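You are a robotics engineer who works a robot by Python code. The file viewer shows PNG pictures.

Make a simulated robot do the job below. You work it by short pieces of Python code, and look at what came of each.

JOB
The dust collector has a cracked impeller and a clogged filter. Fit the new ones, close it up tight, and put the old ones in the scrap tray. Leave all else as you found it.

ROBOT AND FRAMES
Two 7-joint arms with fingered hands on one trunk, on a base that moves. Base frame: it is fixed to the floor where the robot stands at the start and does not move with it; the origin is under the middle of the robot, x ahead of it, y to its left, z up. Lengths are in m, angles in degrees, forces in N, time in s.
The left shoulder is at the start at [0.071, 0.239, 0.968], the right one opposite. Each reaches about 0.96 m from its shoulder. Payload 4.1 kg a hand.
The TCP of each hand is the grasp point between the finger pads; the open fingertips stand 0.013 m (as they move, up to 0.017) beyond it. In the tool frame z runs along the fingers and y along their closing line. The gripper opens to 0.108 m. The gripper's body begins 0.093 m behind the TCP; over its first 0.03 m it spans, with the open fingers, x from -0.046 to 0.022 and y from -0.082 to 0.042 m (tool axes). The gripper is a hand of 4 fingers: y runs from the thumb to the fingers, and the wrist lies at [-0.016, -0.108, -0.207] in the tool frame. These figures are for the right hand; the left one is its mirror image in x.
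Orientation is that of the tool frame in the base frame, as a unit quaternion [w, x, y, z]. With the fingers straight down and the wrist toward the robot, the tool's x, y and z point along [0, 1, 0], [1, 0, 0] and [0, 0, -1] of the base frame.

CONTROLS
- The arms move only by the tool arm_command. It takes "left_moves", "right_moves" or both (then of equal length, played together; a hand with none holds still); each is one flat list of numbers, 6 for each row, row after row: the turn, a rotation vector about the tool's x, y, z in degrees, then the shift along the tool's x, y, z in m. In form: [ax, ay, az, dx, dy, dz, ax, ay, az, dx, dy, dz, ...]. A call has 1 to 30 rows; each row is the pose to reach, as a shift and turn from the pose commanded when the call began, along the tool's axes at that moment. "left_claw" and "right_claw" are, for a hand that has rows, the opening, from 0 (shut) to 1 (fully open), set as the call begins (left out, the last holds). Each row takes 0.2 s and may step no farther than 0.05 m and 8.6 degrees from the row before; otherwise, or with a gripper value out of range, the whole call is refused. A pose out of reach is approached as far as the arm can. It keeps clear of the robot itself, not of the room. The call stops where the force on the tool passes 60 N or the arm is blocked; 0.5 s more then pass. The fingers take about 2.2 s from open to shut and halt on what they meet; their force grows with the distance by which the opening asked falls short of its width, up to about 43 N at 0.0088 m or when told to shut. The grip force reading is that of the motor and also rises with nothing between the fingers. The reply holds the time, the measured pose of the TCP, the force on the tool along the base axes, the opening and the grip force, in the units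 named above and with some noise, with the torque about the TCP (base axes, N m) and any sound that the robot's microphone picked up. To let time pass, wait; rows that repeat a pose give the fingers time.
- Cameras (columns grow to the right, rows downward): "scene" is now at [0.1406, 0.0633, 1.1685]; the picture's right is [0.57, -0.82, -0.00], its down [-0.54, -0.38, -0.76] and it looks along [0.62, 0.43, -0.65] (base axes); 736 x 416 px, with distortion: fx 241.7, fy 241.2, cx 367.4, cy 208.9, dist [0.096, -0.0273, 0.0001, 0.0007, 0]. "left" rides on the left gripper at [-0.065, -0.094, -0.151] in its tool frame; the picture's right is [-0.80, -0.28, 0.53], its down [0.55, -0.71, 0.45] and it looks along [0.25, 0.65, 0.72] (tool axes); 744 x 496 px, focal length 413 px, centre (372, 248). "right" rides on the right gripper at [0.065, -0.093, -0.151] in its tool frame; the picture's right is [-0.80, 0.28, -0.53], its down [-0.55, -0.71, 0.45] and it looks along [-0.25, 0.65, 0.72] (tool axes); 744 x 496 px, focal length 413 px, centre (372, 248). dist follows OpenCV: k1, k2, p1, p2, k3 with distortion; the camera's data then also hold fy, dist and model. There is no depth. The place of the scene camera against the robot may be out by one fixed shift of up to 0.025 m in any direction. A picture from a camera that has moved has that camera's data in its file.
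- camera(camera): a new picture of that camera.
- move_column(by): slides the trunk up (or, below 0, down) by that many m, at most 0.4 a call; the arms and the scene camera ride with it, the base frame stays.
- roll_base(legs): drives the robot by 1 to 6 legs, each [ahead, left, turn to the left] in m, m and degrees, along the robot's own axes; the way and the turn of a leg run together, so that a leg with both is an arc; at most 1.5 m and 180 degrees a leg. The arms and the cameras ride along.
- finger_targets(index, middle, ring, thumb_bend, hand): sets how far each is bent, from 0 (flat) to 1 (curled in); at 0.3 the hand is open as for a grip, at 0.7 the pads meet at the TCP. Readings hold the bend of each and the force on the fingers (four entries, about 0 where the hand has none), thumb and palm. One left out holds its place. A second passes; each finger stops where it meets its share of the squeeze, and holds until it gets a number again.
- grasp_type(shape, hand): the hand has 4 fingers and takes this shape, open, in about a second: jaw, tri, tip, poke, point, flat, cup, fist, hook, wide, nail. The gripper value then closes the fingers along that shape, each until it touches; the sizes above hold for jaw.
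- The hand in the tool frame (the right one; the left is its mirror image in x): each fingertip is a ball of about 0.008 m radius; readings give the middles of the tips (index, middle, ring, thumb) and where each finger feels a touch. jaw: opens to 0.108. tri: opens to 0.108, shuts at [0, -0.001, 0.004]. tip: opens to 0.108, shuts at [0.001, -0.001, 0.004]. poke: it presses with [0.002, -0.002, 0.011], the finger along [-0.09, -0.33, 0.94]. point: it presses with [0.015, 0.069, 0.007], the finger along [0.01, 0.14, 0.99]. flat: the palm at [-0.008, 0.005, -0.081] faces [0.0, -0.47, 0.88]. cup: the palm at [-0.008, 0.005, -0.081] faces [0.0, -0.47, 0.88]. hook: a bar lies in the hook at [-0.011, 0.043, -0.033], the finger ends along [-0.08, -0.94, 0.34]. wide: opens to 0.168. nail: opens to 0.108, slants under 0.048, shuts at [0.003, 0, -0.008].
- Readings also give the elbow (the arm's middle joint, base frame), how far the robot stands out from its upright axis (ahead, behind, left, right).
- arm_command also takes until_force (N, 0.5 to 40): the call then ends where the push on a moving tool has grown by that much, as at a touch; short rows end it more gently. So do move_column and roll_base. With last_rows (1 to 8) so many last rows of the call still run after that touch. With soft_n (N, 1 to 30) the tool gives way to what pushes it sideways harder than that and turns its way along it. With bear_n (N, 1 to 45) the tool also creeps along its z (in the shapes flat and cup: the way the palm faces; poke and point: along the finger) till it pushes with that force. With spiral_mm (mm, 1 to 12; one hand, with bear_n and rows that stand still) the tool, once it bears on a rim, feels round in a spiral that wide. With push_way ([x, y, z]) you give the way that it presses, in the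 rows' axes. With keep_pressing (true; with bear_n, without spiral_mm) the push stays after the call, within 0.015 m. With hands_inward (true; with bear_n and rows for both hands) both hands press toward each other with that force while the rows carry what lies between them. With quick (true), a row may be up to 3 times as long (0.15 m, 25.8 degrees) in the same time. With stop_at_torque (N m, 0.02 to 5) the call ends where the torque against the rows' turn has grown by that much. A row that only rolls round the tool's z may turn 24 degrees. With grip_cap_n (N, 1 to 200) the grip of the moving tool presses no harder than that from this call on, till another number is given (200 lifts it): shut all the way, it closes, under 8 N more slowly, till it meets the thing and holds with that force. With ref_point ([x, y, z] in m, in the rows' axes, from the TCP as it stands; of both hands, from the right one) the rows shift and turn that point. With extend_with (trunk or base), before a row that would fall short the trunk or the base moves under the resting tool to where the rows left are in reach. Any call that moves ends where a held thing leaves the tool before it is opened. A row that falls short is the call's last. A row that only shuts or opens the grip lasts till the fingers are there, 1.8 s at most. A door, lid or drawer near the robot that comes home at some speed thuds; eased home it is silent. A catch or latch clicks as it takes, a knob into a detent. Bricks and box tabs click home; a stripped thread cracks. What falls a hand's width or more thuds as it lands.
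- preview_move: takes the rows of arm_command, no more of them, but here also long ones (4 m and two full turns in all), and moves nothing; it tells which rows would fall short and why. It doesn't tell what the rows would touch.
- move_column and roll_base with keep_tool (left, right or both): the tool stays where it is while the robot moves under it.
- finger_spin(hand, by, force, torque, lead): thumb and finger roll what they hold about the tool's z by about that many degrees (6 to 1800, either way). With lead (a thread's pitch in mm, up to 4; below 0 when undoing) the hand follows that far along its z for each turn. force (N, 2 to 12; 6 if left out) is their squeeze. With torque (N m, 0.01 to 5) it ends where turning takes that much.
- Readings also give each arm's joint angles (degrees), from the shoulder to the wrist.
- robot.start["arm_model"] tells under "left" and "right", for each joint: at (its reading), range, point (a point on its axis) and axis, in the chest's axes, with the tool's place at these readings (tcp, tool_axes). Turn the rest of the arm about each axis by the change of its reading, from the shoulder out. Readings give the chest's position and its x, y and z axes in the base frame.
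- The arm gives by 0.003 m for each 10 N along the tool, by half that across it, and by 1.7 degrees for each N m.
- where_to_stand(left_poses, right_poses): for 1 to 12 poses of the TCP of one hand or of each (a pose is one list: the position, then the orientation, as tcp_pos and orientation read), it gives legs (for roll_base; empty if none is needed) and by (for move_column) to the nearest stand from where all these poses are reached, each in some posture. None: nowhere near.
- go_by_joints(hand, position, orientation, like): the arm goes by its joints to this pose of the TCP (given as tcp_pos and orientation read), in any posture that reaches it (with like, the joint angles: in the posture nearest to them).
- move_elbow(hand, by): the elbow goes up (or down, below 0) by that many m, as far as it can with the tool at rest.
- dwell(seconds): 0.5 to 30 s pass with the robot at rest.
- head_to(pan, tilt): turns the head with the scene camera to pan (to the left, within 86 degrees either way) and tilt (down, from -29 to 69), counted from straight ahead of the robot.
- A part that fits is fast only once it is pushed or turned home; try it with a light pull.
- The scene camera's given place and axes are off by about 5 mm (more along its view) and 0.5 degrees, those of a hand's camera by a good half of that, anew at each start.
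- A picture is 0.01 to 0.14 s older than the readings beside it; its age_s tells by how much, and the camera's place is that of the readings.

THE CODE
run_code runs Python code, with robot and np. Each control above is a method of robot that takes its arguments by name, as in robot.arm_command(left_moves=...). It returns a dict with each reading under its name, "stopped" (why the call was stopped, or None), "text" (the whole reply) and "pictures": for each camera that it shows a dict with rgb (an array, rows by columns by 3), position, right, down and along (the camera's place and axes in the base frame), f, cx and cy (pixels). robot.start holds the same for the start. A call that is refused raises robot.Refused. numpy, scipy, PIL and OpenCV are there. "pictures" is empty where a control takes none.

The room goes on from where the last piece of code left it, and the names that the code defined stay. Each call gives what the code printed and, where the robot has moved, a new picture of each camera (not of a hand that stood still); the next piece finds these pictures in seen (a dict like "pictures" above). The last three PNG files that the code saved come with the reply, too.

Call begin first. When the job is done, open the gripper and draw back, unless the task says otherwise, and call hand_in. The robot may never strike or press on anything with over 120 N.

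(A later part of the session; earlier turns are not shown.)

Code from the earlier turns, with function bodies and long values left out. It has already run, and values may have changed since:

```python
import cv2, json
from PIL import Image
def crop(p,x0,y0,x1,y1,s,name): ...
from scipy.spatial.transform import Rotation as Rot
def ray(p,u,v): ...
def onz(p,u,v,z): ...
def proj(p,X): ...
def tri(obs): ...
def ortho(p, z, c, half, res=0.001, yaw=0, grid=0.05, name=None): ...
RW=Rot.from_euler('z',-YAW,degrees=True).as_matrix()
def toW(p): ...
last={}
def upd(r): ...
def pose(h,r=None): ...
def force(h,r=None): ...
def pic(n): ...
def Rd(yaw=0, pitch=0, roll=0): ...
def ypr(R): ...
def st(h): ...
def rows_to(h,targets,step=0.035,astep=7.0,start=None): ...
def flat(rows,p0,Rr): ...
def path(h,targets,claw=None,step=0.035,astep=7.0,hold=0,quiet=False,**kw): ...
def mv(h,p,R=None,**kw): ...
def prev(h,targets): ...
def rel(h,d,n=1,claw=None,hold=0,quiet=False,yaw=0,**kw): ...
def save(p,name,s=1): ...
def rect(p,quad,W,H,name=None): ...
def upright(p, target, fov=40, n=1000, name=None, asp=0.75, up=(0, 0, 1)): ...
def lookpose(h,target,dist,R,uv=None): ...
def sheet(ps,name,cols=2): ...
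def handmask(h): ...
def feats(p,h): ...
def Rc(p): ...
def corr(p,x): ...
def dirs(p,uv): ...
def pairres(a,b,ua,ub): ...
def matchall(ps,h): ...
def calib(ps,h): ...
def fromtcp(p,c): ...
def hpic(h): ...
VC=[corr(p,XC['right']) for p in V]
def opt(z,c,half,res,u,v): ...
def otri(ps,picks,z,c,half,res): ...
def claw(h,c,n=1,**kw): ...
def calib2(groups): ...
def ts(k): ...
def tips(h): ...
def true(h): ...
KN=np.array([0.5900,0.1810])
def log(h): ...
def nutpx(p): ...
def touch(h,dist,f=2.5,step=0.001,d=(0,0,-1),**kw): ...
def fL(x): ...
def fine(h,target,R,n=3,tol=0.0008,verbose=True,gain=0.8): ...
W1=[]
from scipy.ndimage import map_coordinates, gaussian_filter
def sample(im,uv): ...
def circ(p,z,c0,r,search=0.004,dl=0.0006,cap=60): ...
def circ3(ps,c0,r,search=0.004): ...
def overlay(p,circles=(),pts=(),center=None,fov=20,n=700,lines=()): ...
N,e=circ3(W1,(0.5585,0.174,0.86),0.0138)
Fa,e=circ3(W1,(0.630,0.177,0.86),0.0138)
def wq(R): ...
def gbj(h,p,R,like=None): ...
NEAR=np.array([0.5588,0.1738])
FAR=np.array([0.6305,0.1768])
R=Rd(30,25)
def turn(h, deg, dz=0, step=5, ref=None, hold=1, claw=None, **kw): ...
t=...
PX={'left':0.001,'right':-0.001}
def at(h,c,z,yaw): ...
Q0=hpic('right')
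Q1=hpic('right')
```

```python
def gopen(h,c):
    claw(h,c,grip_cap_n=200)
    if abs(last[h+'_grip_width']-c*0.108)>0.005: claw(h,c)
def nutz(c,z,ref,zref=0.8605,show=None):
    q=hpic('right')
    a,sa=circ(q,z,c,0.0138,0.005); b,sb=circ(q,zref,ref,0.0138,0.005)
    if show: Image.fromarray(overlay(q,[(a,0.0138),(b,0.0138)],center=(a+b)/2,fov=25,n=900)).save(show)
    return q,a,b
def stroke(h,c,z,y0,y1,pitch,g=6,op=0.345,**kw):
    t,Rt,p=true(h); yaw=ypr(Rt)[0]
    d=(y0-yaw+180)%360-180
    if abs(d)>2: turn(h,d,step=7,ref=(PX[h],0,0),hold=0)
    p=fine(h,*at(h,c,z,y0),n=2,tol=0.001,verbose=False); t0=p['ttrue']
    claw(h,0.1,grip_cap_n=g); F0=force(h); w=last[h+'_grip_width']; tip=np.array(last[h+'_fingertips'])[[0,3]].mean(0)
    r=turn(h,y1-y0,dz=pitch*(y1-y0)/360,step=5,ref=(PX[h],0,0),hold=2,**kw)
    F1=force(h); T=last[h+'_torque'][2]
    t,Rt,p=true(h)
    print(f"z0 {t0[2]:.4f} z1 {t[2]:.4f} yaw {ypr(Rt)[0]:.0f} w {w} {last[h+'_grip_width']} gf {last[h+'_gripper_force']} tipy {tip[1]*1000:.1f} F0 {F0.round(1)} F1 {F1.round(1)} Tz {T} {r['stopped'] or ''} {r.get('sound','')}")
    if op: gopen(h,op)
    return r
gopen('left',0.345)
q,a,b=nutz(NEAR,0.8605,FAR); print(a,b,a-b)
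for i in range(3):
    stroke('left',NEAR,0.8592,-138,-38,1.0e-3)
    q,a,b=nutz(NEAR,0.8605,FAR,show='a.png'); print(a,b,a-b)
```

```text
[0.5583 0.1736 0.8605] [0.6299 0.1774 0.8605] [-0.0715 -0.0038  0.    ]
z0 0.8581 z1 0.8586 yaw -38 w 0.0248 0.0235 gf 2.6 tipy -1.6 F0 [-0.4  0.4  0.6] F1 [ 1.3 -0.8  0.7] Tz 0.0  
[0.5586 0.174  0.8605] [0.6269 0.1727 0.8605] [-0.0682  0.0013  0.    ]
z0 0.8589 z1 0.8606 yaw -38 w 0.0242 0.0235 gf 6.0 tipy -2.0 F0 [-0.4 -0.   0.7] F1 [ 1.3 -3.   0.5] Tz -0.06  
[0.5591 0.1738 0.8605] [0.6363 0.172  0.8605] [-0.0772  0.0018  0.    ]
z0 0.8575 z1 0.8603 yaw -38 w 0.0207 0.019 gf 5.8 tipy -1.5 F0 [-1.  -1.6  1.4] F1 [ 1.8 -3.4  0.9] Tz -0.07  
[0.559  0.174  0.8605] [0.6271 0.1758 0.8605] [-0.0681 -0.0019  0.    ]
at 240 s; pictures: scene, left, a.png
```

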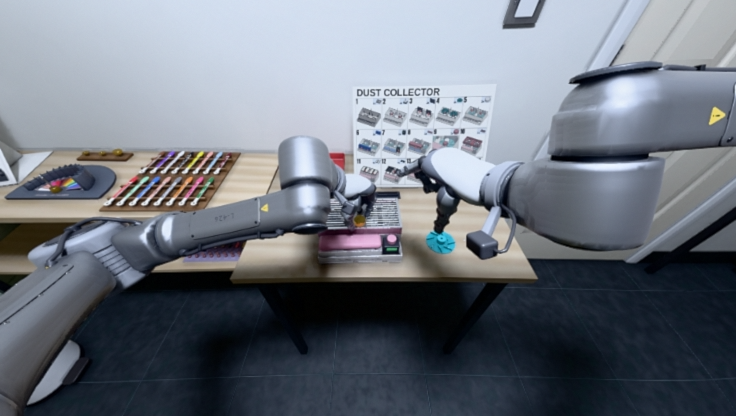

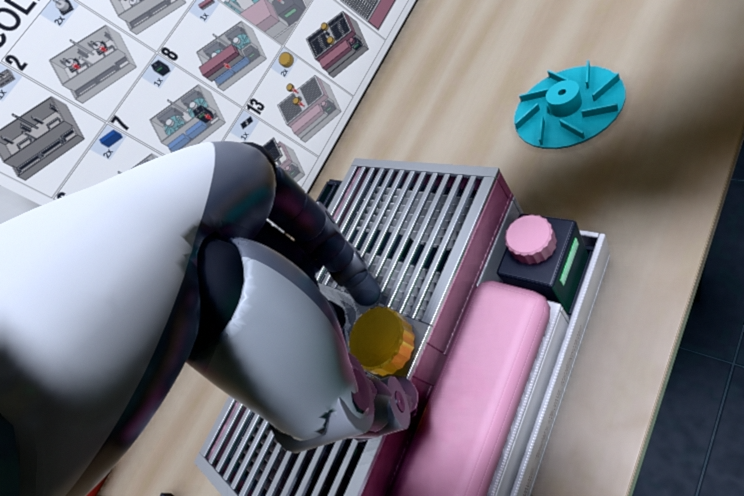

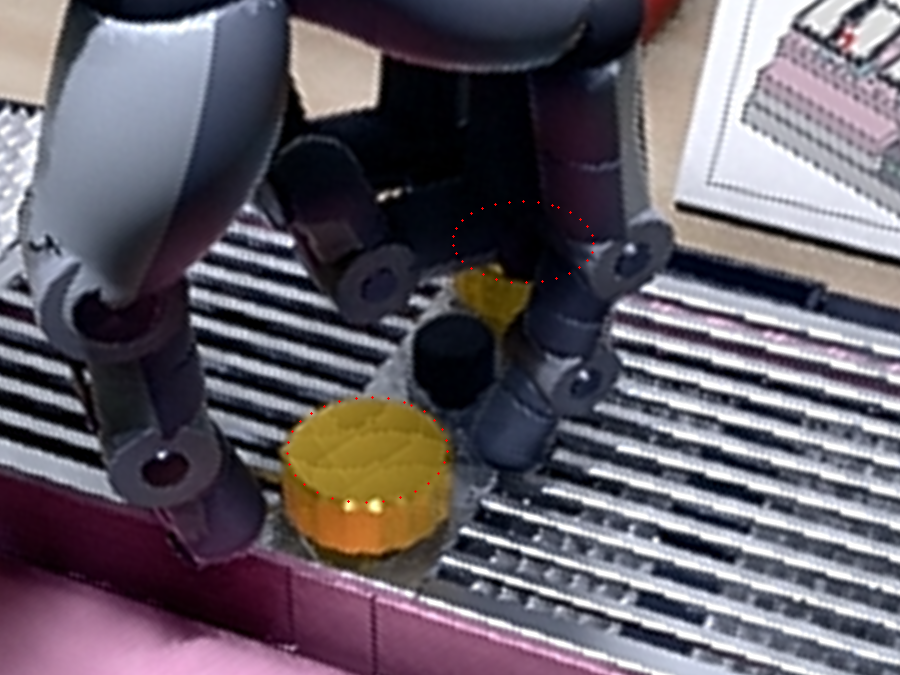

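```python
def shift(pa,pb,X,half):
    u,v=proj(pa,X); u=int(round(u));v=int(round(v)); s=4
    ga=cv2.cvtColor(pa['rgb'],cv2.COLOR_RGB2LAB).astype(np.float32);gb=cv2.cvtColor(pb['rgb'],cv2.COLOR_RGB2LAB).astype(np.float32)
    T=cv2.resize(ga[v-half:v+half,u-half:u+half],None,fx=s,fy=s,interpolation=cv2.INTER_CUBIC); m=12
    I=cv2.resize(gb[v-half-m:v+half+m,u-half-m:u+half+m],None,fx=s,fy=s,interpolation=cv2.INTER_CUBIC)
    r=cv2.matchTemplate(I,T,cv2.TM_CCOEFF_NORMED); j,i=np.unravel_index(r.argmax(),r.shape)
    return np.array([i/s-m,j/s-m]),round(float(r.max()),2)
Q2=hpic('right')
for X,hf in ((np.r_[NEAR,0.856],20),((0.543,0.174,0.84),12),((0.547,0.072,0.846),12),((0.54,0.277,0.846),12)):
    print(shift(Q0,Q2,np.array(X),hf),shift(Q1,Q2,np.array(X),hf))
print(proj(Q2,np.r_[NEAR,0.861])-proj(Q2,np.r_[NEAR,0.860]))
sheet([upright(q,np.r_[NEAR,0.855],11,700) for q in (Q0,Q1,Q2)],'a.png')
```

```text
(array([-10.75,  12.  ]), 0.21) (array([-0.5, -0.5]), 0.67)
(array([2.25, 2.5 ]), 0.47) (array([0.  , 0.25]), 0.9)
(array([0.  , 0.25]), 0.97) (array([0.  , 0.75]), 0.96)
(array([  6.75, -12.  ]), 0.51) (array([0.  , 0.25]), 0.99)
[ 0.575  -0.8303]
at 240 s; pictures: a.png
```

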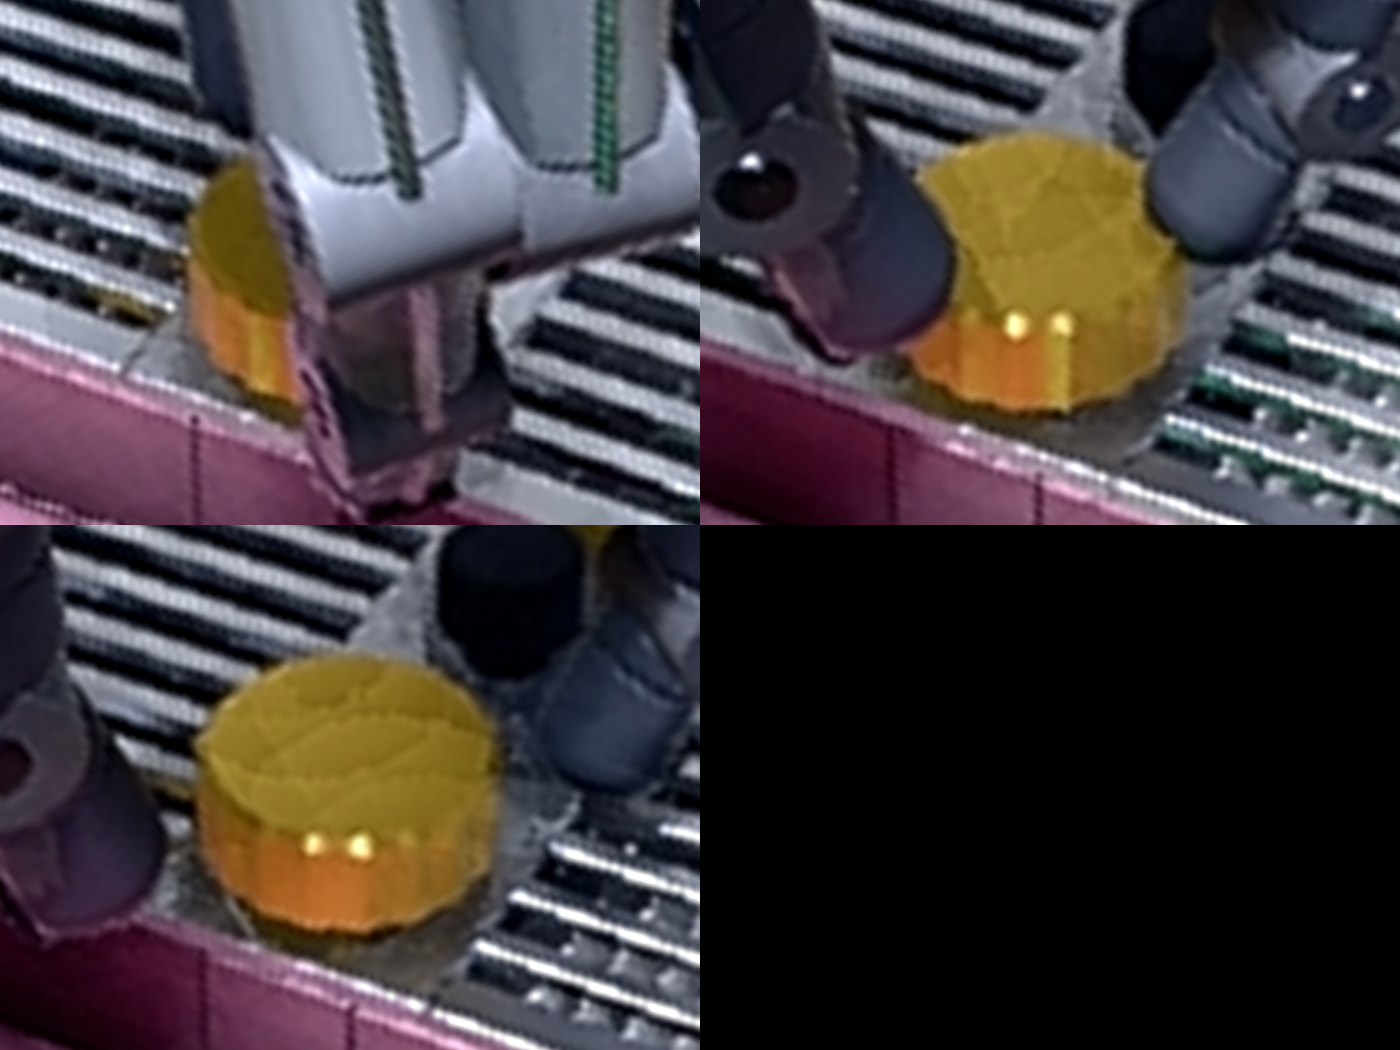

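```python
def rise(pa,pb,c,z=0.856,refs=((0.547,0.072,0.846),(0.54,0.277,0.846))):
    s,q=shift(pa,pb,np.r_[c,z],20); r=np.mean([shift(pa,pb,np.array(x),12)[0] for x in refs],0)
    up=proj(pa,np.r_[c,z+0.001])-proj(pa,np.r_[c,z]); return round(float((s-r)@up/(up@up)),2),s,r,q
QS=[Q2]
for i in range(6):
    stroke('left',NEAR,0.8598,-138,-38,1.0e-3)
    QS.append(hpic('right')); print('   rise',rise(Q2,QS[-1],NEAR))
def rawcrop(p,uv,half,s):
    u,v=[int(round(x)) for x in uv]; return cv2.resize(p['rgb'][v-half:v+half,u-half:u+half],None,fx=s,fy=s,interpolation=cv2.INTER_CUBIC)
uv=proj(Q2,np.r_[NEAR,0.855])
sheet([rawcrop(q,uv,36,5) for q in [Q1]+QS],'a.png',cols=4)
```

```text
z0 0.8586 z1 0.8595 yaw -38 w 0.0239 0.025 gf 5.9 tipy -0.7 F0 [ 1.7  1.  -0.5] F1 [ 0.7 -0.1 -0.1] Tz -0.03  
   rise (0.13, array([ 0.  , -0.25]), array([0.125, 0.   ]), 0.9)
z0 0.8604 z1 0.8601 yaw -38 w 0.027 0.0252 gf 5.7 tipy -0.8 F0 [ 3.2  0.5 -1.1] F1 [ 0.3 -0.5 -0.1] Tz -0.03  
   rise (-0.03, array([0.25, 0.  ]), array([ 0.125, -0.125]), 0.93)
z0 0.8595 z1 0.8600 yaw -38 w 0.0257 0.0225 gf 5.9 tipy -0.6 F0 [0.4 0.4 0.3] F1 [-0.2 -2.9  1. ] Tz -0.04  
   rise (0.27, array([-0.25, -0.5 ]), array([0., 0.]), 0.9)
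z0 0.8604 z1 0.8596 yaw -38 w 0.0233 0.0229 gf 5.9 tipy -1.4 F0 [-0.2 -1.4 -0.1] F1 [ 1.1 -3.7  0.9] Tz -0.01  
   rise (0.28, array([ 0.25, -0.25]), array([0.125, 0.   ]), 0.89)
z0 0.8604 z1 0.8605 yaw -38 w 0.0251 0.0236 gf 6.1 tipy -0.6 F0 [-0.5 -0.7  0.2] F1 [-0.2 -3.2 -0.6] Tz 0.01  
   rise (0.4, array([-0.25, -0.75]), array([0.125, 0.   ]), 0.86)
z0 0.8595 z1 0.8601 yaw -38 w 0.0253 0.0226 gf 5.4 tipy -1.0 F0 [ 0.3 -1.2 -0.1] F1 [-0.  -4.8  0.1] Tz -0.06  
   rise (0.41, array([ 0. , -0.5]), array([0., 0.]), 0.83)
at 309 s; pictures: scene, a.png
```

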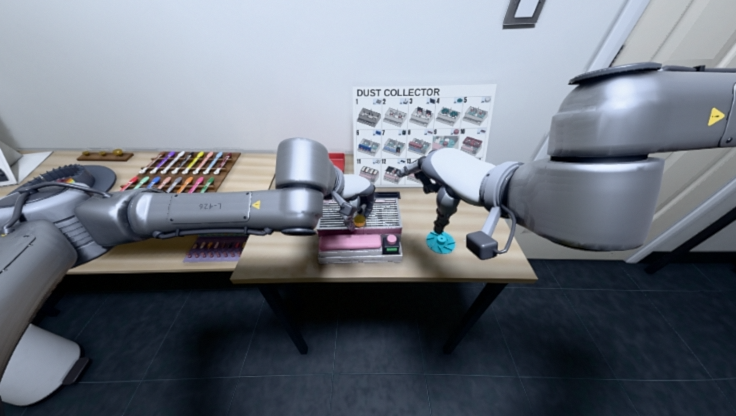

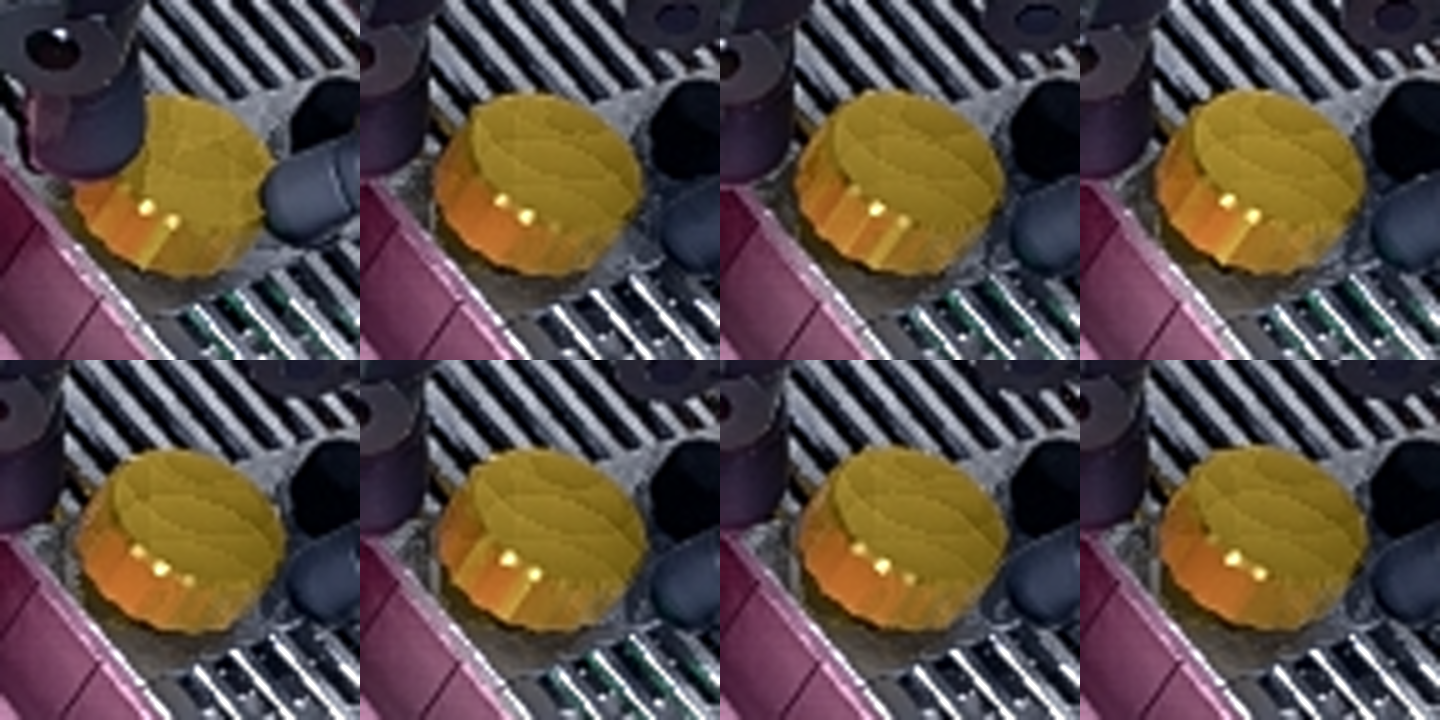

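```python
def goldc(p,c,z=0.857,half=28):
    u,v=[int(round(x)) for x in proj(p,np.r_[c[:2],z])]
    im=cv2.resize(p['rgb'][v-half:v+half,u-half:u+half],None,fx=4,fy=4,interpolation=cv2.INTER_LINEAR)
    hsv=cv2.cvtColor(im,cv2.COLOR_RGB2HSV); m=((hsv[...,0]>8)&(hsv[...,0]<35)&(hsv[...,1]>130)&(hsv[...,2]>95)).astype(np.uint8)
    m=cv2.morphologyEx(m,cv2.MORPH_OPEN,np.ones((7,7),np.uint8))
    cs,_=cv2.findContours(m,cv2.RETR_EXTERNAL,cv2.CHAIN_APPROX_NONE); c_=max(cs,key=cv2.contourArea); M=cv2.moments(cv2.convexHull(c_))
    return np.array([u-half+(M['m10']/M['m00']+.5)/4-.5,v-half+(M['m01']/M['m00']+.5)/4-.5]),M['m00']/16
def rise(pa,pb,c,refs=((0.547,0.072,0.846),(0.54,0.277,0.846))):
    a,A=goldc(pa,c);b,B=goldc(pb,c); r=np.mean([shift(pa,pb,np.array(x),12)[0] for x in refs],0)
    up=proj(pa,np.r_[c,0.858])-proj(pa,np.r_[c,0.857]); return round(float((b-a-r)@up/(up@up)),2),r,round(B/A,2)
print([rise(Q2,q,NEAR) for q in QS])
def pulltest(h,d=0.006,f=2.5):
    t0=true(h)[0]
    r=rel(h,(0,0,d),n=int(round(d/0.0007)),until_force=f,quiet=True)
    t1=true(h)[0]; print('   pull',round((t1-t0)[2]*1000,1),'F',force(h).round(1),'w',last[h+'_grip_width'],'gf',last[h+'_gripper_force'],'stopped' if r['stopped'] else 'FREE?')
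    return not r['stopped']
z=0.8605
for i in range(4):
    stroke('left',NEAR,z,-138,-38,1.0e-3,op=None); z+=0.00028
    if pulltest('left'): break
    gopen('left',0.345)
    QS.append(hpic('right')); print('   rise',rise(Q2,QS[-1],NEAR))
QS.append(hpic('right'))
sheet([rawcrop(q,uv,36,5) for q in [Q2]+QS[-5:]],'a.png',cols=3)
```

```text
[(0.0, array([0., 0.]), 1.0), (0.31, array([0.125, 0.   ]), 1.01), (0.48, array([ 0.125, -0.125]), 1.01), (0.82, array([0., 0.]), 1.01), (1.08, array([0.125, 0.   ]), 1.01), (1.32, array([0.125, 0.   ]), 1.01), (1.61, array([0., 0.]), 1.01)]
z0 0.8612 z1 0.8598 yaw -38 w 0.0236 0.0217 gf 5.6 tipy -0.5 F0 [-1.2 -1.  -0.6] F1 [ 0.6 -5.1 -0.3] Tz -0.03  
   pull 0.2 F [ 0.1 -4.2  0.1] w 0.0214 gf 5.9 stopped
   rise (1.94, array([0., 0.]), 0.99)
z0 0.8611 z1 0.8617 yaw -38 w 0.022 0.0231 gf 6.0 tipy -1.3 F0 [-0.6 -0.2  0.3] F1 [ 1.8 -5.1  0. ] Tz -0.02  
   pull 0.8 F [ 1.1 -3.2 -1.5] w 0.0231 gf 6.4 stopped
   rise (2.03, array([ 0.125, -0.125]), 1.01)
z0 0.8623 z1 0.8612 yaw -38 w 0.0247 0.0233 gf 6.1 tipy -1.2 F0 [ 0.2 -1.1  0.5] F1 [-1.2 -4.4  0.3] Tz -0.02  
   pull 1.7 F [ 0.2 -3.8 -0.8] w 0.0222 gf 6.1 stopped
   rise (2.16, array([ 0.125, -0.25 ]), 1.01)
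z0 0.8599 z1 0.8608 yaw -38 w 0.022 0.0198 gf 6.0 tipy -1.7 F0 [1.8 0.4 0.9] F1 [ 2.5 -1.6  0.2] Tz -0.04  
   pull 0.3 F [ 1.  -2.9  0.1] w 0.0198 gf 5.8 stopped
   rise (2.65, array([ 0.   , -0.125]), 1.0)
at 363 s; pictures: scene, a.png
```

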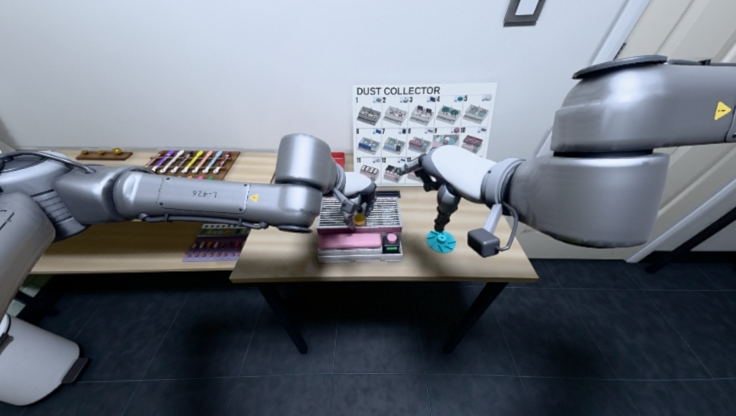

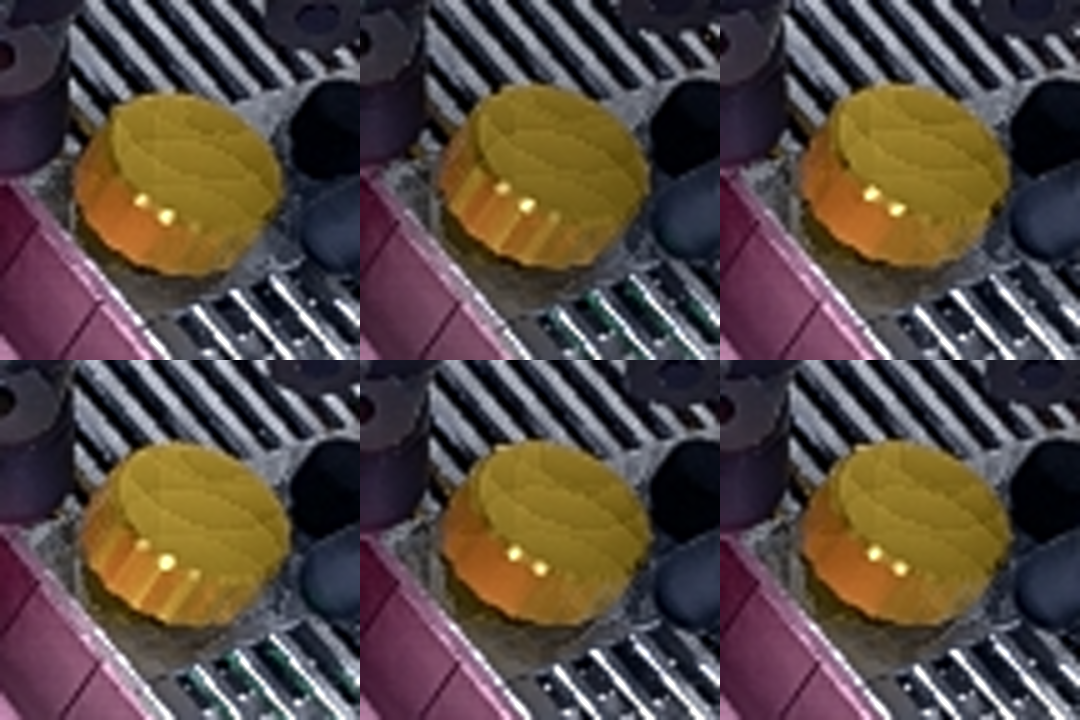

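```python
print(last['left_joint angles'],last['left_elbow'],last['chest position'],last['robot x, y, heading'])
REF={'left':np.array([0.0015,-0.0009,0]),'right':np.array([-0.001,-0.001,0])}
def at(h,c,z,yaw):
    R=Rd(yaw); return np.r_[c[:2],z]-R@REF[h],R
def stroke(h,c,z,y0,y1,pitch,g=6,op=0.345,**kw):
    t,Rt,p=true(h); yaw=ypr(Rt)[0]
    d=(y0-yaw+180)%360-180
    if abs(d)>2: turn(h,d,step=7,ref=REF[h],hold=0)
    p=fine(h,*at(h,c,z,y0),n=2,tol=0.0012,verbose=False,gain=0.7); t0=p['ttrue']
    claw(h,0.1,grip_cap_n=g); F0=force(h); w=last[h+'_grip_width']; tip=np.array(last[h+'_fingertips'])[[0,3]].mean(0)
    r=turn(h,y1-y0,dz=pitch*(y1-y0)/360,step=5,ref=REF[h],hold=2,**kw)
    F1=force(h); T=last[h+'_torque'][2]
    t,Rt,p=true(h)
    print(f"z0 {t0[2]:.4f} z1 {t[2]:.4f} yaw {ypr(Rt)[0]:.0f} w {w} {last[h+'_grip_width']} gf {last[h+'_gripper_force']} tipy {tip[1]*1000:.1f} F0 {F0.round(1)} F1 {F1.round(1)} Tz {T} {r['stopped'] or ''} {r.get('sound','')}")
    if op: gopen(h,op)
    return r
z=0.8622
for i in range(6):
    stroke('left',NEAR,z,-138,-38,1.0e-3,op=None); z+=0.00028
    if pulltest('left',f=3): break
    gopen('left',0.345)
    QS.append(hpic('right')); print('   rise',rise(Q2,QS[-1],NEAR),last['left_joint angles'])
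QS.append(hpic('right'))
sheet([rawcrop(q,uv,36,5) for q in [Q2]+QS[-5:]],'a.png',cols=3)
```

```text
[68.0, 48.7, -74.4, 128.6, 44.1, -67.4, 62.1] [0.1407, 0.7007, 1.0591] [-0.0549, 0.1377, 1.11] [-0.0633, 0.1346, 23.6]
z0 0.8625 z1 0.8629 yaw -38 w 0.0211 0.0215 gf 7.0 tipy -2.6 F0 [ 0.9  0.1 -0.5] F1 [ 0.4 -2.5 -0.1] Tz -0.01  
   pull 2.0 F [ 1.5 -2.   0. ] w 0.0214 gf 6.6 stopped
   rise (2.47, array([ 0.   , -0.125]), 1.01) [72.1, 50.2, -77.4, 129.3, 45.5, -65.5, 64.4]
z0 0.8618 z1 0.8631 yaw -38 w 0.0227 0.0233 gf 3.6 tipy -1.9 F0 [-0.1  0.1  0.3] F1 [ 0.7 -1.3  0.3] Tz -0.02  
   pull 4.7 F [-0.3 -0.3 -0.1] w 0.0217 gf 3.1 FREE?
at 389 s; pictures: scene, left, a.png
```

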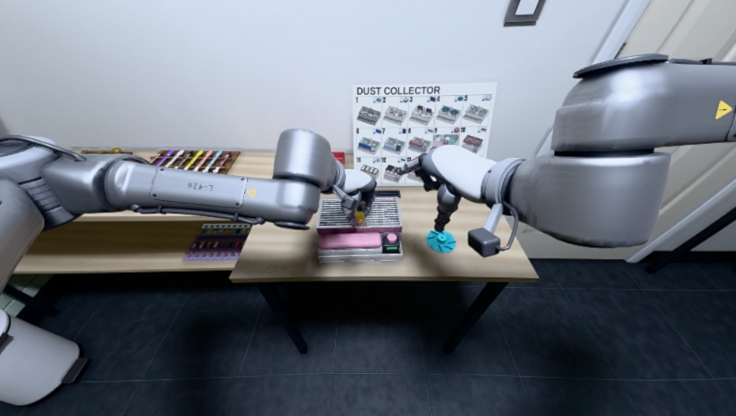

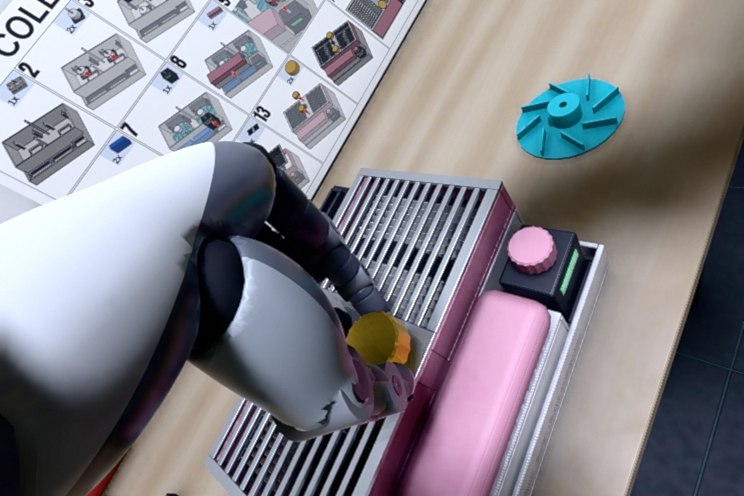

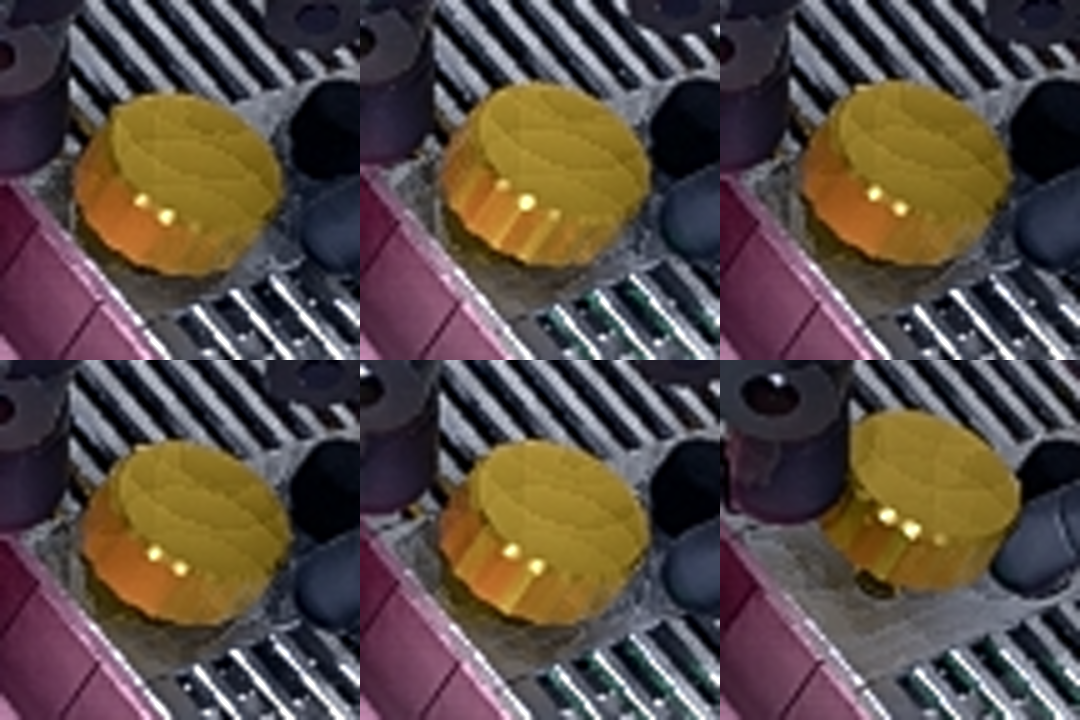

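```python
claw('left',0.1,grip_cap_n=6); st('left')
rel('left',(0,0,0.02),n=8)
q=hpic('right'); p=hpic('left'); print(last['left_fingertips'],last.get('left_touch'))
c=p['ttrue']
sheet([upright(q,c-[0,0,0.015],18,700),upright(p,c-[0,0,0.015],30,700)],'a.png')
```

```text
left t 389.5 p [0.5588 0.1735 0.8684] ypr [-37.9   0.   -0.2] F [0.4 0.1 0.2] T [-0.01 -0.01  0.03] w 0.0215 gf 3.4 ff [2.6, 0.0, 0.1, 0.0, 2.7, 0.1] stop None
left t 391.4 p [0.5595 0.172  0.8887] ypr [-37.9   0.   -0.2] F [ 0.9 -0.  -0.2] T [-0.   -0.01  0.  ] w 0.0218 gf 3.4 ff [2.5, 0.1, 0.0, 0.0, 2.6, 0.1] stop None
[[0.0001, 0.0181, 0.0054], [0.0087, -0.0034, -0.0569], [0.0273, -0.0063, -0.0653], [0.0005, -0.022, 0.0026]] [[0.002, 0.0129, 0.0047], None, None, [0.003, -0.0146, 0.0036]]
at 391 s; pictures: scene, left, a.png
```

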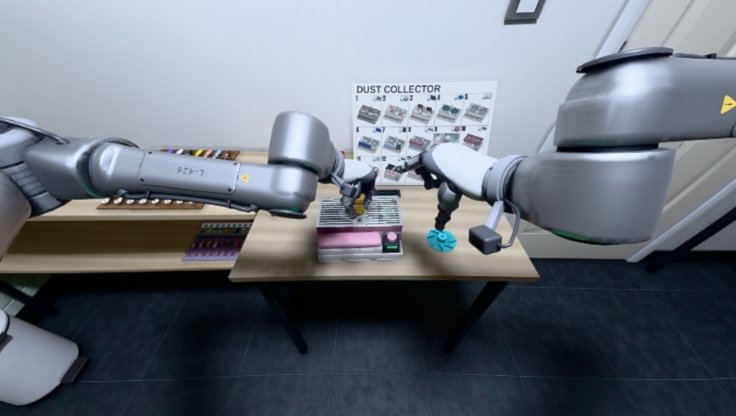

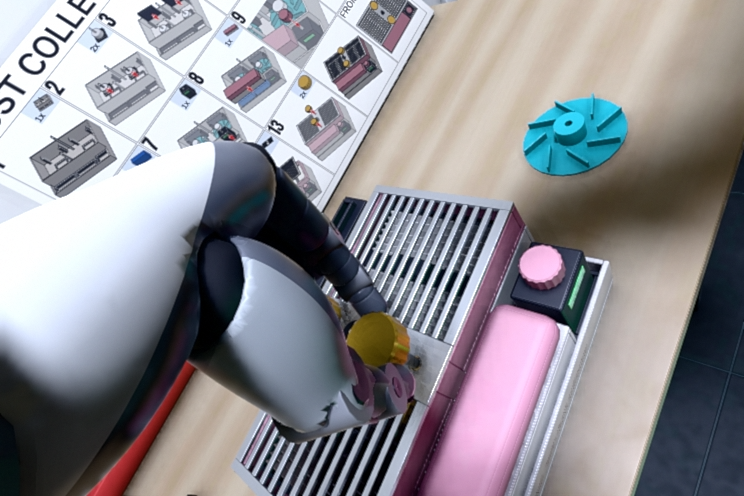

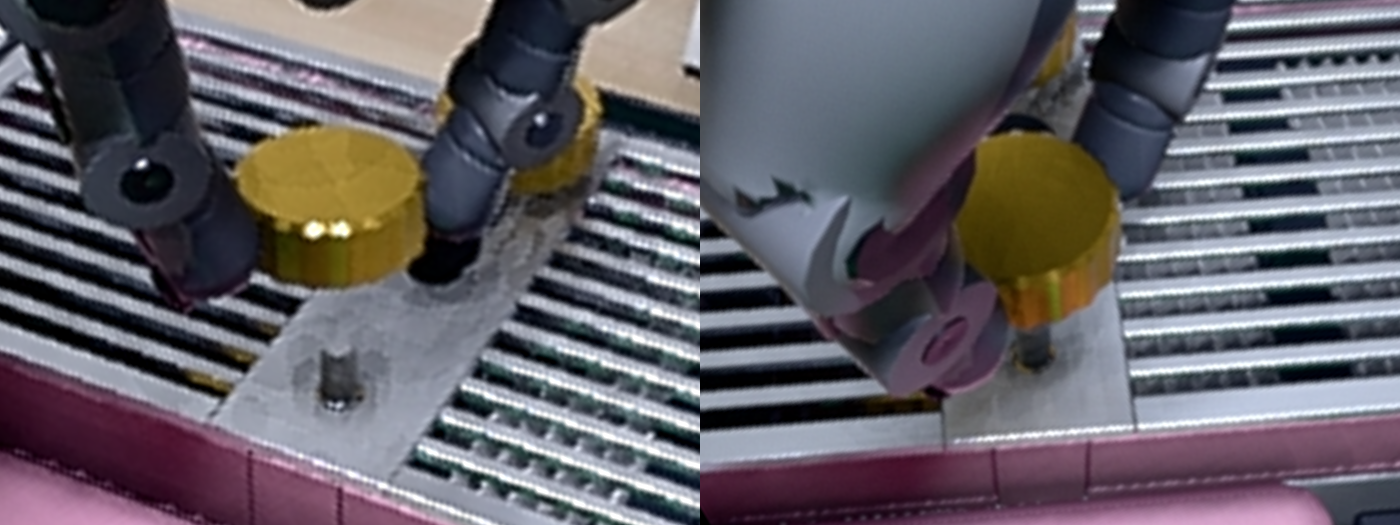

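```python
TZ=0.761
path('left',[((0.559,0.173,0.92),Rd(-38)),((0.52,0.40,0.92),Rd(-60)),((0.52,0.40,0.80),Rd(-60))],step=0.02,astep=4)
fine('left',(0.52,0.40,0.785),Rd(-60),n=1)
touch('left',0.018,2.0)
t,Rt,p=true('left'); print(t,last['left_fingertips'],last.get('left_touch'))
```

```text
left t 396.6 p [0.521  0.3995 0.8012] ypr [-60.1  -0.2   0.4] F [ 0.7  0.6 -0.9] T [-0.04  0.02  0.02] w 0.0256 gf 2.7 ff [2.2, 0.1, 0.0, 0.0, 2.5, 0.0] stop None
left true [0.5184 0.4003 0.7854] err mm [ 1.6 -0.3 -0.4] ypr [-60.2  -0.1   0. ] F [ 0.3  0.1 -0.8] it 1
left t 400.9 p [0.5199 0.3998 0.7727] ypr [-60.1  -0.2   0.4] F [ 0.8 -0.1  0.2] T [-0.04 -0.02  0.01] w 0.0234 gf 3.7 ff [3.3, 0.0, 0.0, 0.0, 2.8, 0.0] stop stopped in row 14 (left hand): the force on the tool changed by as much as was asked; the commanded pose now lies on the row's line, as far along as the tool got
[0.5191 0.4014 0.773 ] [[-0.0011, 0.0176, 0.0038], [0.0091, -0.0033, -0.0573], [0.0274, -0.0068, -0.0664], [0.0005, -0.022, 0.0026]] [[0.0005, 0.0146, 0.0061], None, None, [0.0025, -0.015, 0.0017]]
at 401 s; pictures: scene, left
```

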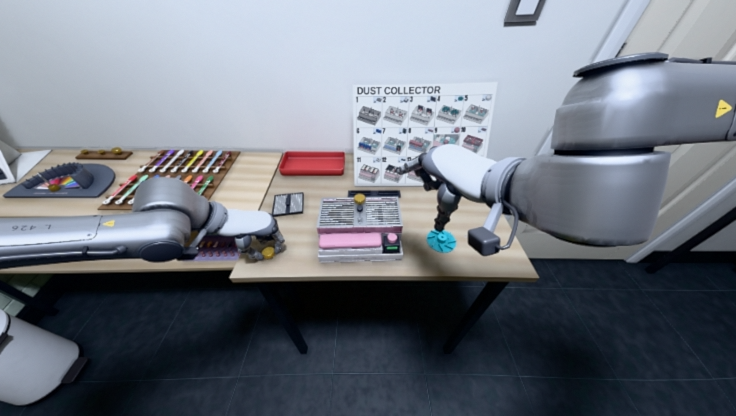

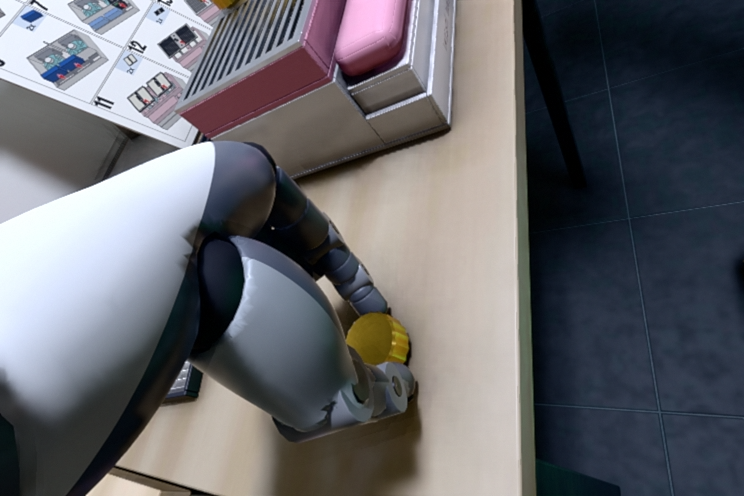

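```python
gopen('left',0.345)
rel('left',(0,0,0.04),n=5)
p=hpic('left'); NUT1,s=circ(p,0.7745,(0.519,0.401),0.0138); print(NUT1,s)
im1=overlay(p,[(NUT1,0.0138)],center=NUT1,fov=25)
mv('left',(0.53,0.39,0.93),Rd(-60))
mv('left',(0.625,0.24,0.94),Rd(-80),hold=2)
p=hpic('left'); q=hpic('right')
Fa,e=circ3([p,q],np.r_[FAR,0.8605],0.0138); print(Fa,e,circ(p,0.8605,FAR,0.0138),circ(q,0.8605,FAR,0.0138))
sheet([im1,overlay(p,[(Fa,0.0138)],center=(0.595,0.175,0.85),fov=30),overlay(q,[(Fa,0.0138)],center=(0.595,0.175,0.85),fov=20)],'a.png')
```

```text
left t 403.8 p [0.5196 0.4003 0.8145] ypr [-60.1  -0.2   0.4] F [-0.3  0.1  0. ] T [-0.03  0.01  0.03] w 0.038 gf 0.0 ff [0.0, 0.0, 0.0, 0.0, 0.0, 0.1] stop None
[0.5209 0.4041 0.7745] 7.352698840945077
left t 405.0 p [0.5308 0.3911 0.929 ] ypr [-60.1   0.2  -0.4] F [-0.3  0.6  0.1] T [-0.02  0.02 -0.01] w 0.038 gf 0.0 ff [0.0, 0.1, 0.0, 0.0, 0.1, 0.1] stop None
left t 407.1 p [0.6257 0.2405 0.939 ] ypr [-80.1  -0.2   0.2] F [-1.5  0.   0.5] T [0.02 0.   0.  ] w 0.038 gf 0.1 ff [0.0, 0.2, 0.1, 0.0, 0.0, 0.0] stop None
[0.6328 0.1761 0.8575] [0.0003, 0.0003] (array([0.6321, 0.1779, 0.8605]), np.float64(7.541123921007874)) (array([0.6286, 0.1747, 0.8605]), np.float64(6.303177552283657))
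at 407 s; pictures: scene, left, a.png
```

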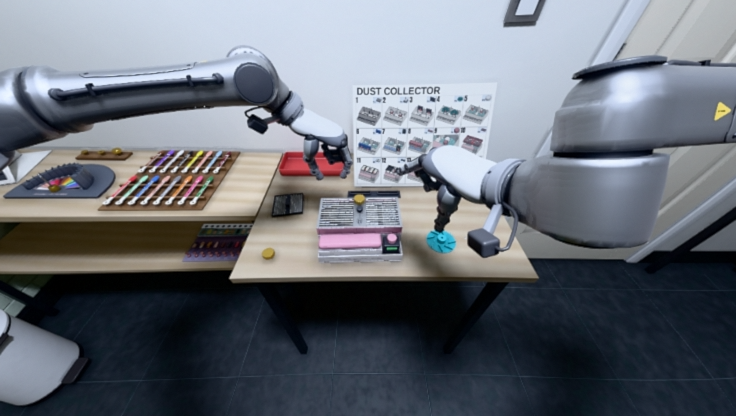

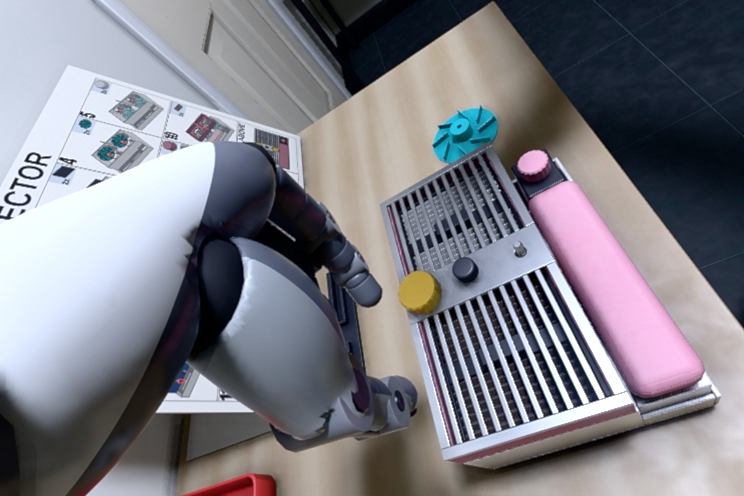

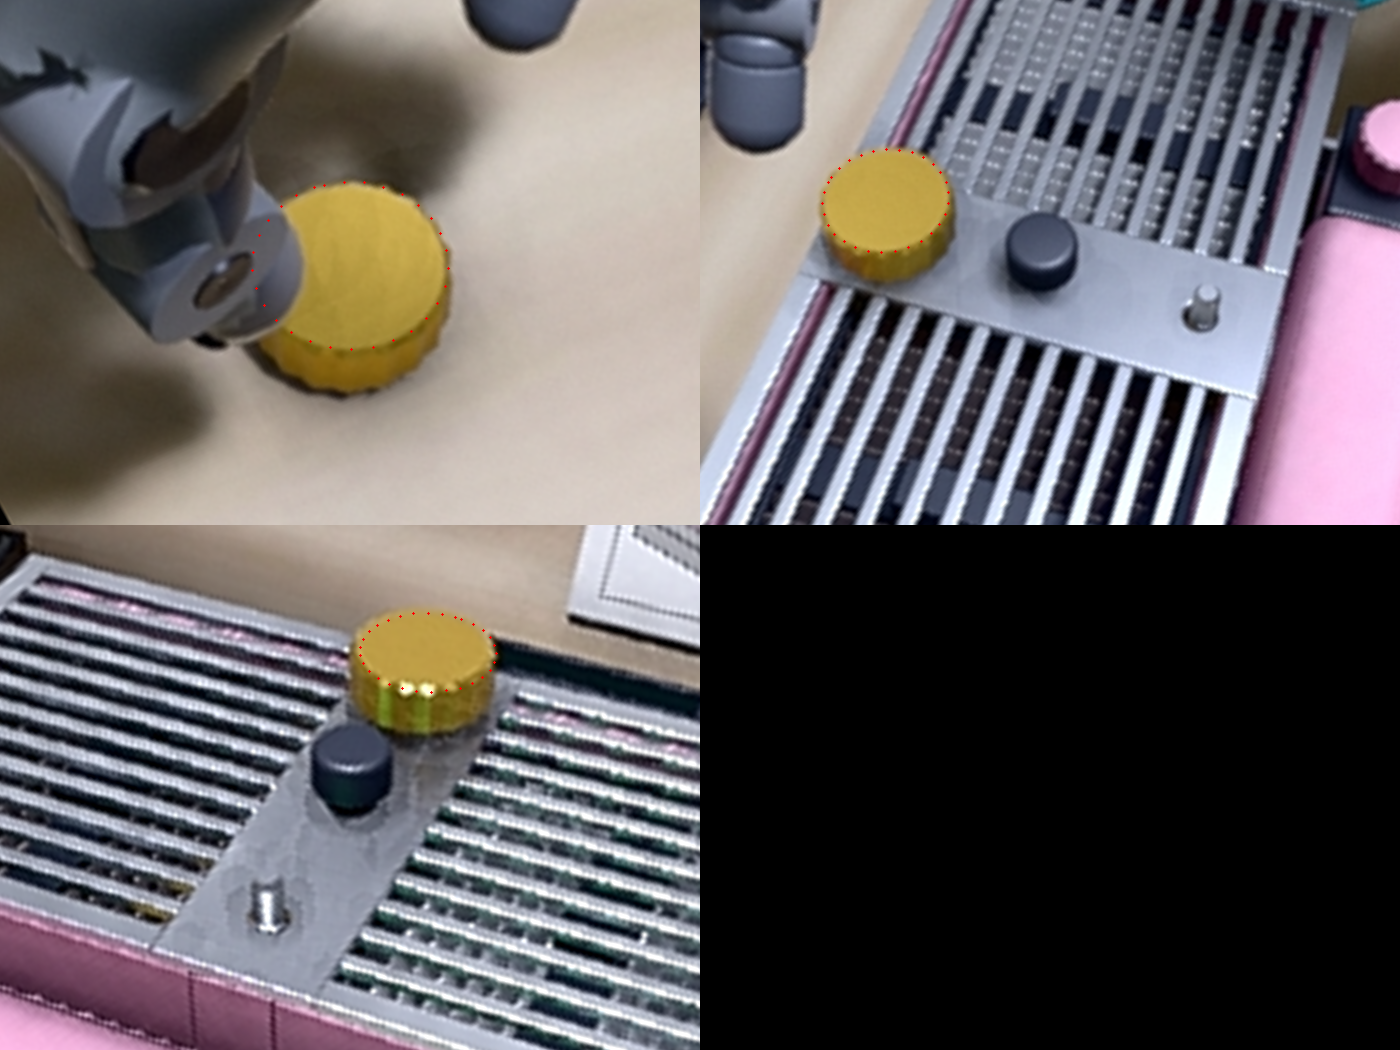

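```python
FAR=np.array([0.631,0.177])
QF=hpic('right')
mv('left',*at('left',FAR,0.90,-136))
fine('left',*at('left',FAR,0.876,-136),n=2)
fine('left',*at('left',FAR,0.8592,-136),n=2,gain=0.7)
claw('left',0.1,grip_cap_n=9); st('left'); print(last['left_fingertips'],last.get('left_touch'))
for d in (6,6,6,12,20,48):
    turn('left',d,dz=d/360*0.001,step=3 if d<20 else 5,ref=REF['left'],hold=2); st('left')
print(last['left_fingertips'],last.get('left_touch'),true('left')[0])
gopen('left',0.345)
Q1=hpic('right')
sheet([upright(q,(0.6,0.175,0.85),35,700) for q in (QF,Q1)],'a.png')
```

```text
left t 409.8 p [0.6294 0.178  0.901 ] ypr [-135.6    0.5   -0. ] F [-0.4 -0.2  0.2] T [0.   0.01 0.02] w 0.038 gf 0.0 ff [0.0, 0.1, 0.0, 0.0, 0.0, 0.0] stop None
left true [0.6286 0.1766 0.8761] err mm [ 0.7  0.8 -0.1] ypr [-135.7    0.1    0.2] F [-0.4  1.1  0.3] it 2
left true [0.6292 0.1764 0.8587] err mm [0.1 1.  0.5] ypr [-135.8    0.    -0. ] F [ 0.4 -0.3 -0.1] it 2
left t 414.9 p [0.6316 0.1771 0.8596] ypr [-135.7   -0.1   -0. ] F [ 1.7  0.9 -0.7] T [ 0.01  0.04 -0.02] w 0.026 gf 8.9 ff [6.6, 0.0, 0.1, 0.0, 8.9, 0.1] stop None
[[-0.0005, 0.0176, 0.0046], [0.0094, -0.0037, -0.0632], [0.0265, -0.0053, -0.0712], [0.0007, -0.0211, 0.0032]] [[0.0004, 0.0129, 0.0031], None, None, [-0.0002, -0.0142, 0.0022]]
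left t 416.2 p [0.6315 0.1771 0.86  ] ypr [-129.9    0.    -0.1] F [ 2.2 -0.1  0.1] T [ 0.03 -0.   -0.03] w 0.0246 gf 8.6 ff [7.1, 0.0, 0.0, 0.0, 9.1, 0.1] stop None
left t 417.1 p [0.6315 0.177  0.8599] ypr [-123.9    0.    -0.2] F [2.  0.2 0.3] T [ 0.02  0.   -0.04] w 0.0248 gf 8.7 ff [7.3, 0.1, 0.0, 0.1, 8.8, 0.1] stop None
left t 418.1 p [0.6314 0.1767 0.8599] ypr [-118.     0.1    0. ] F [1.5 0.4 0.5] T [ 0.05 -0.   -0.03] w 0.0248 gf 8.9 ff [6.9, 0.0, 0.1, 0.0, 10.1, 0.0] stop None
left t 419.4 p [0.6304 0.1756 0.8588] ypr [-105.8    0.3   -0.3] F [4.1 2.  0.3] T [-0.02 -0.01 -0.01] w 0.0235 gf 9.2 ff [5.8, 0.0, 0.0, 0.0, 9.1, 0.0] stop None
left t 420.8 p [0.6304 0.1755 0.8589] ypr [-85.9   0.   -0.4] F [2.2 1.8 0.6] T [ 0.02  0.01 -0.01] w 0.0232 gf 8.7 ff [6.4, 0.1, 0.0, 0.0, 7.9, 0.0] stop None
left t 423.3 p [0.632  0.1749 0.8594] ypr [-37.7   0.3  -0.1] F [-0.2  0.4  0.4] T [ 0.01  0.01 -0.03] w 0.0229 gf 8.7 ff [7.1, 0.0, 0.1, 0.0, 8.2, 0.0] stop None
[[-0.0006, 0.0182, 0.004], [0.0088, -0.0026, -0.0639], [0.028, -0.0043, -0.0706], [0.0009, -0.0198, 0.0029]] [[0.0002, 0.0129, 0.0025], None, None, [0.0006, -0.014, 0.0019]] [0.6314 0.1759 0.8597]
at 425 s; pictures: scene, left, a.png
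```

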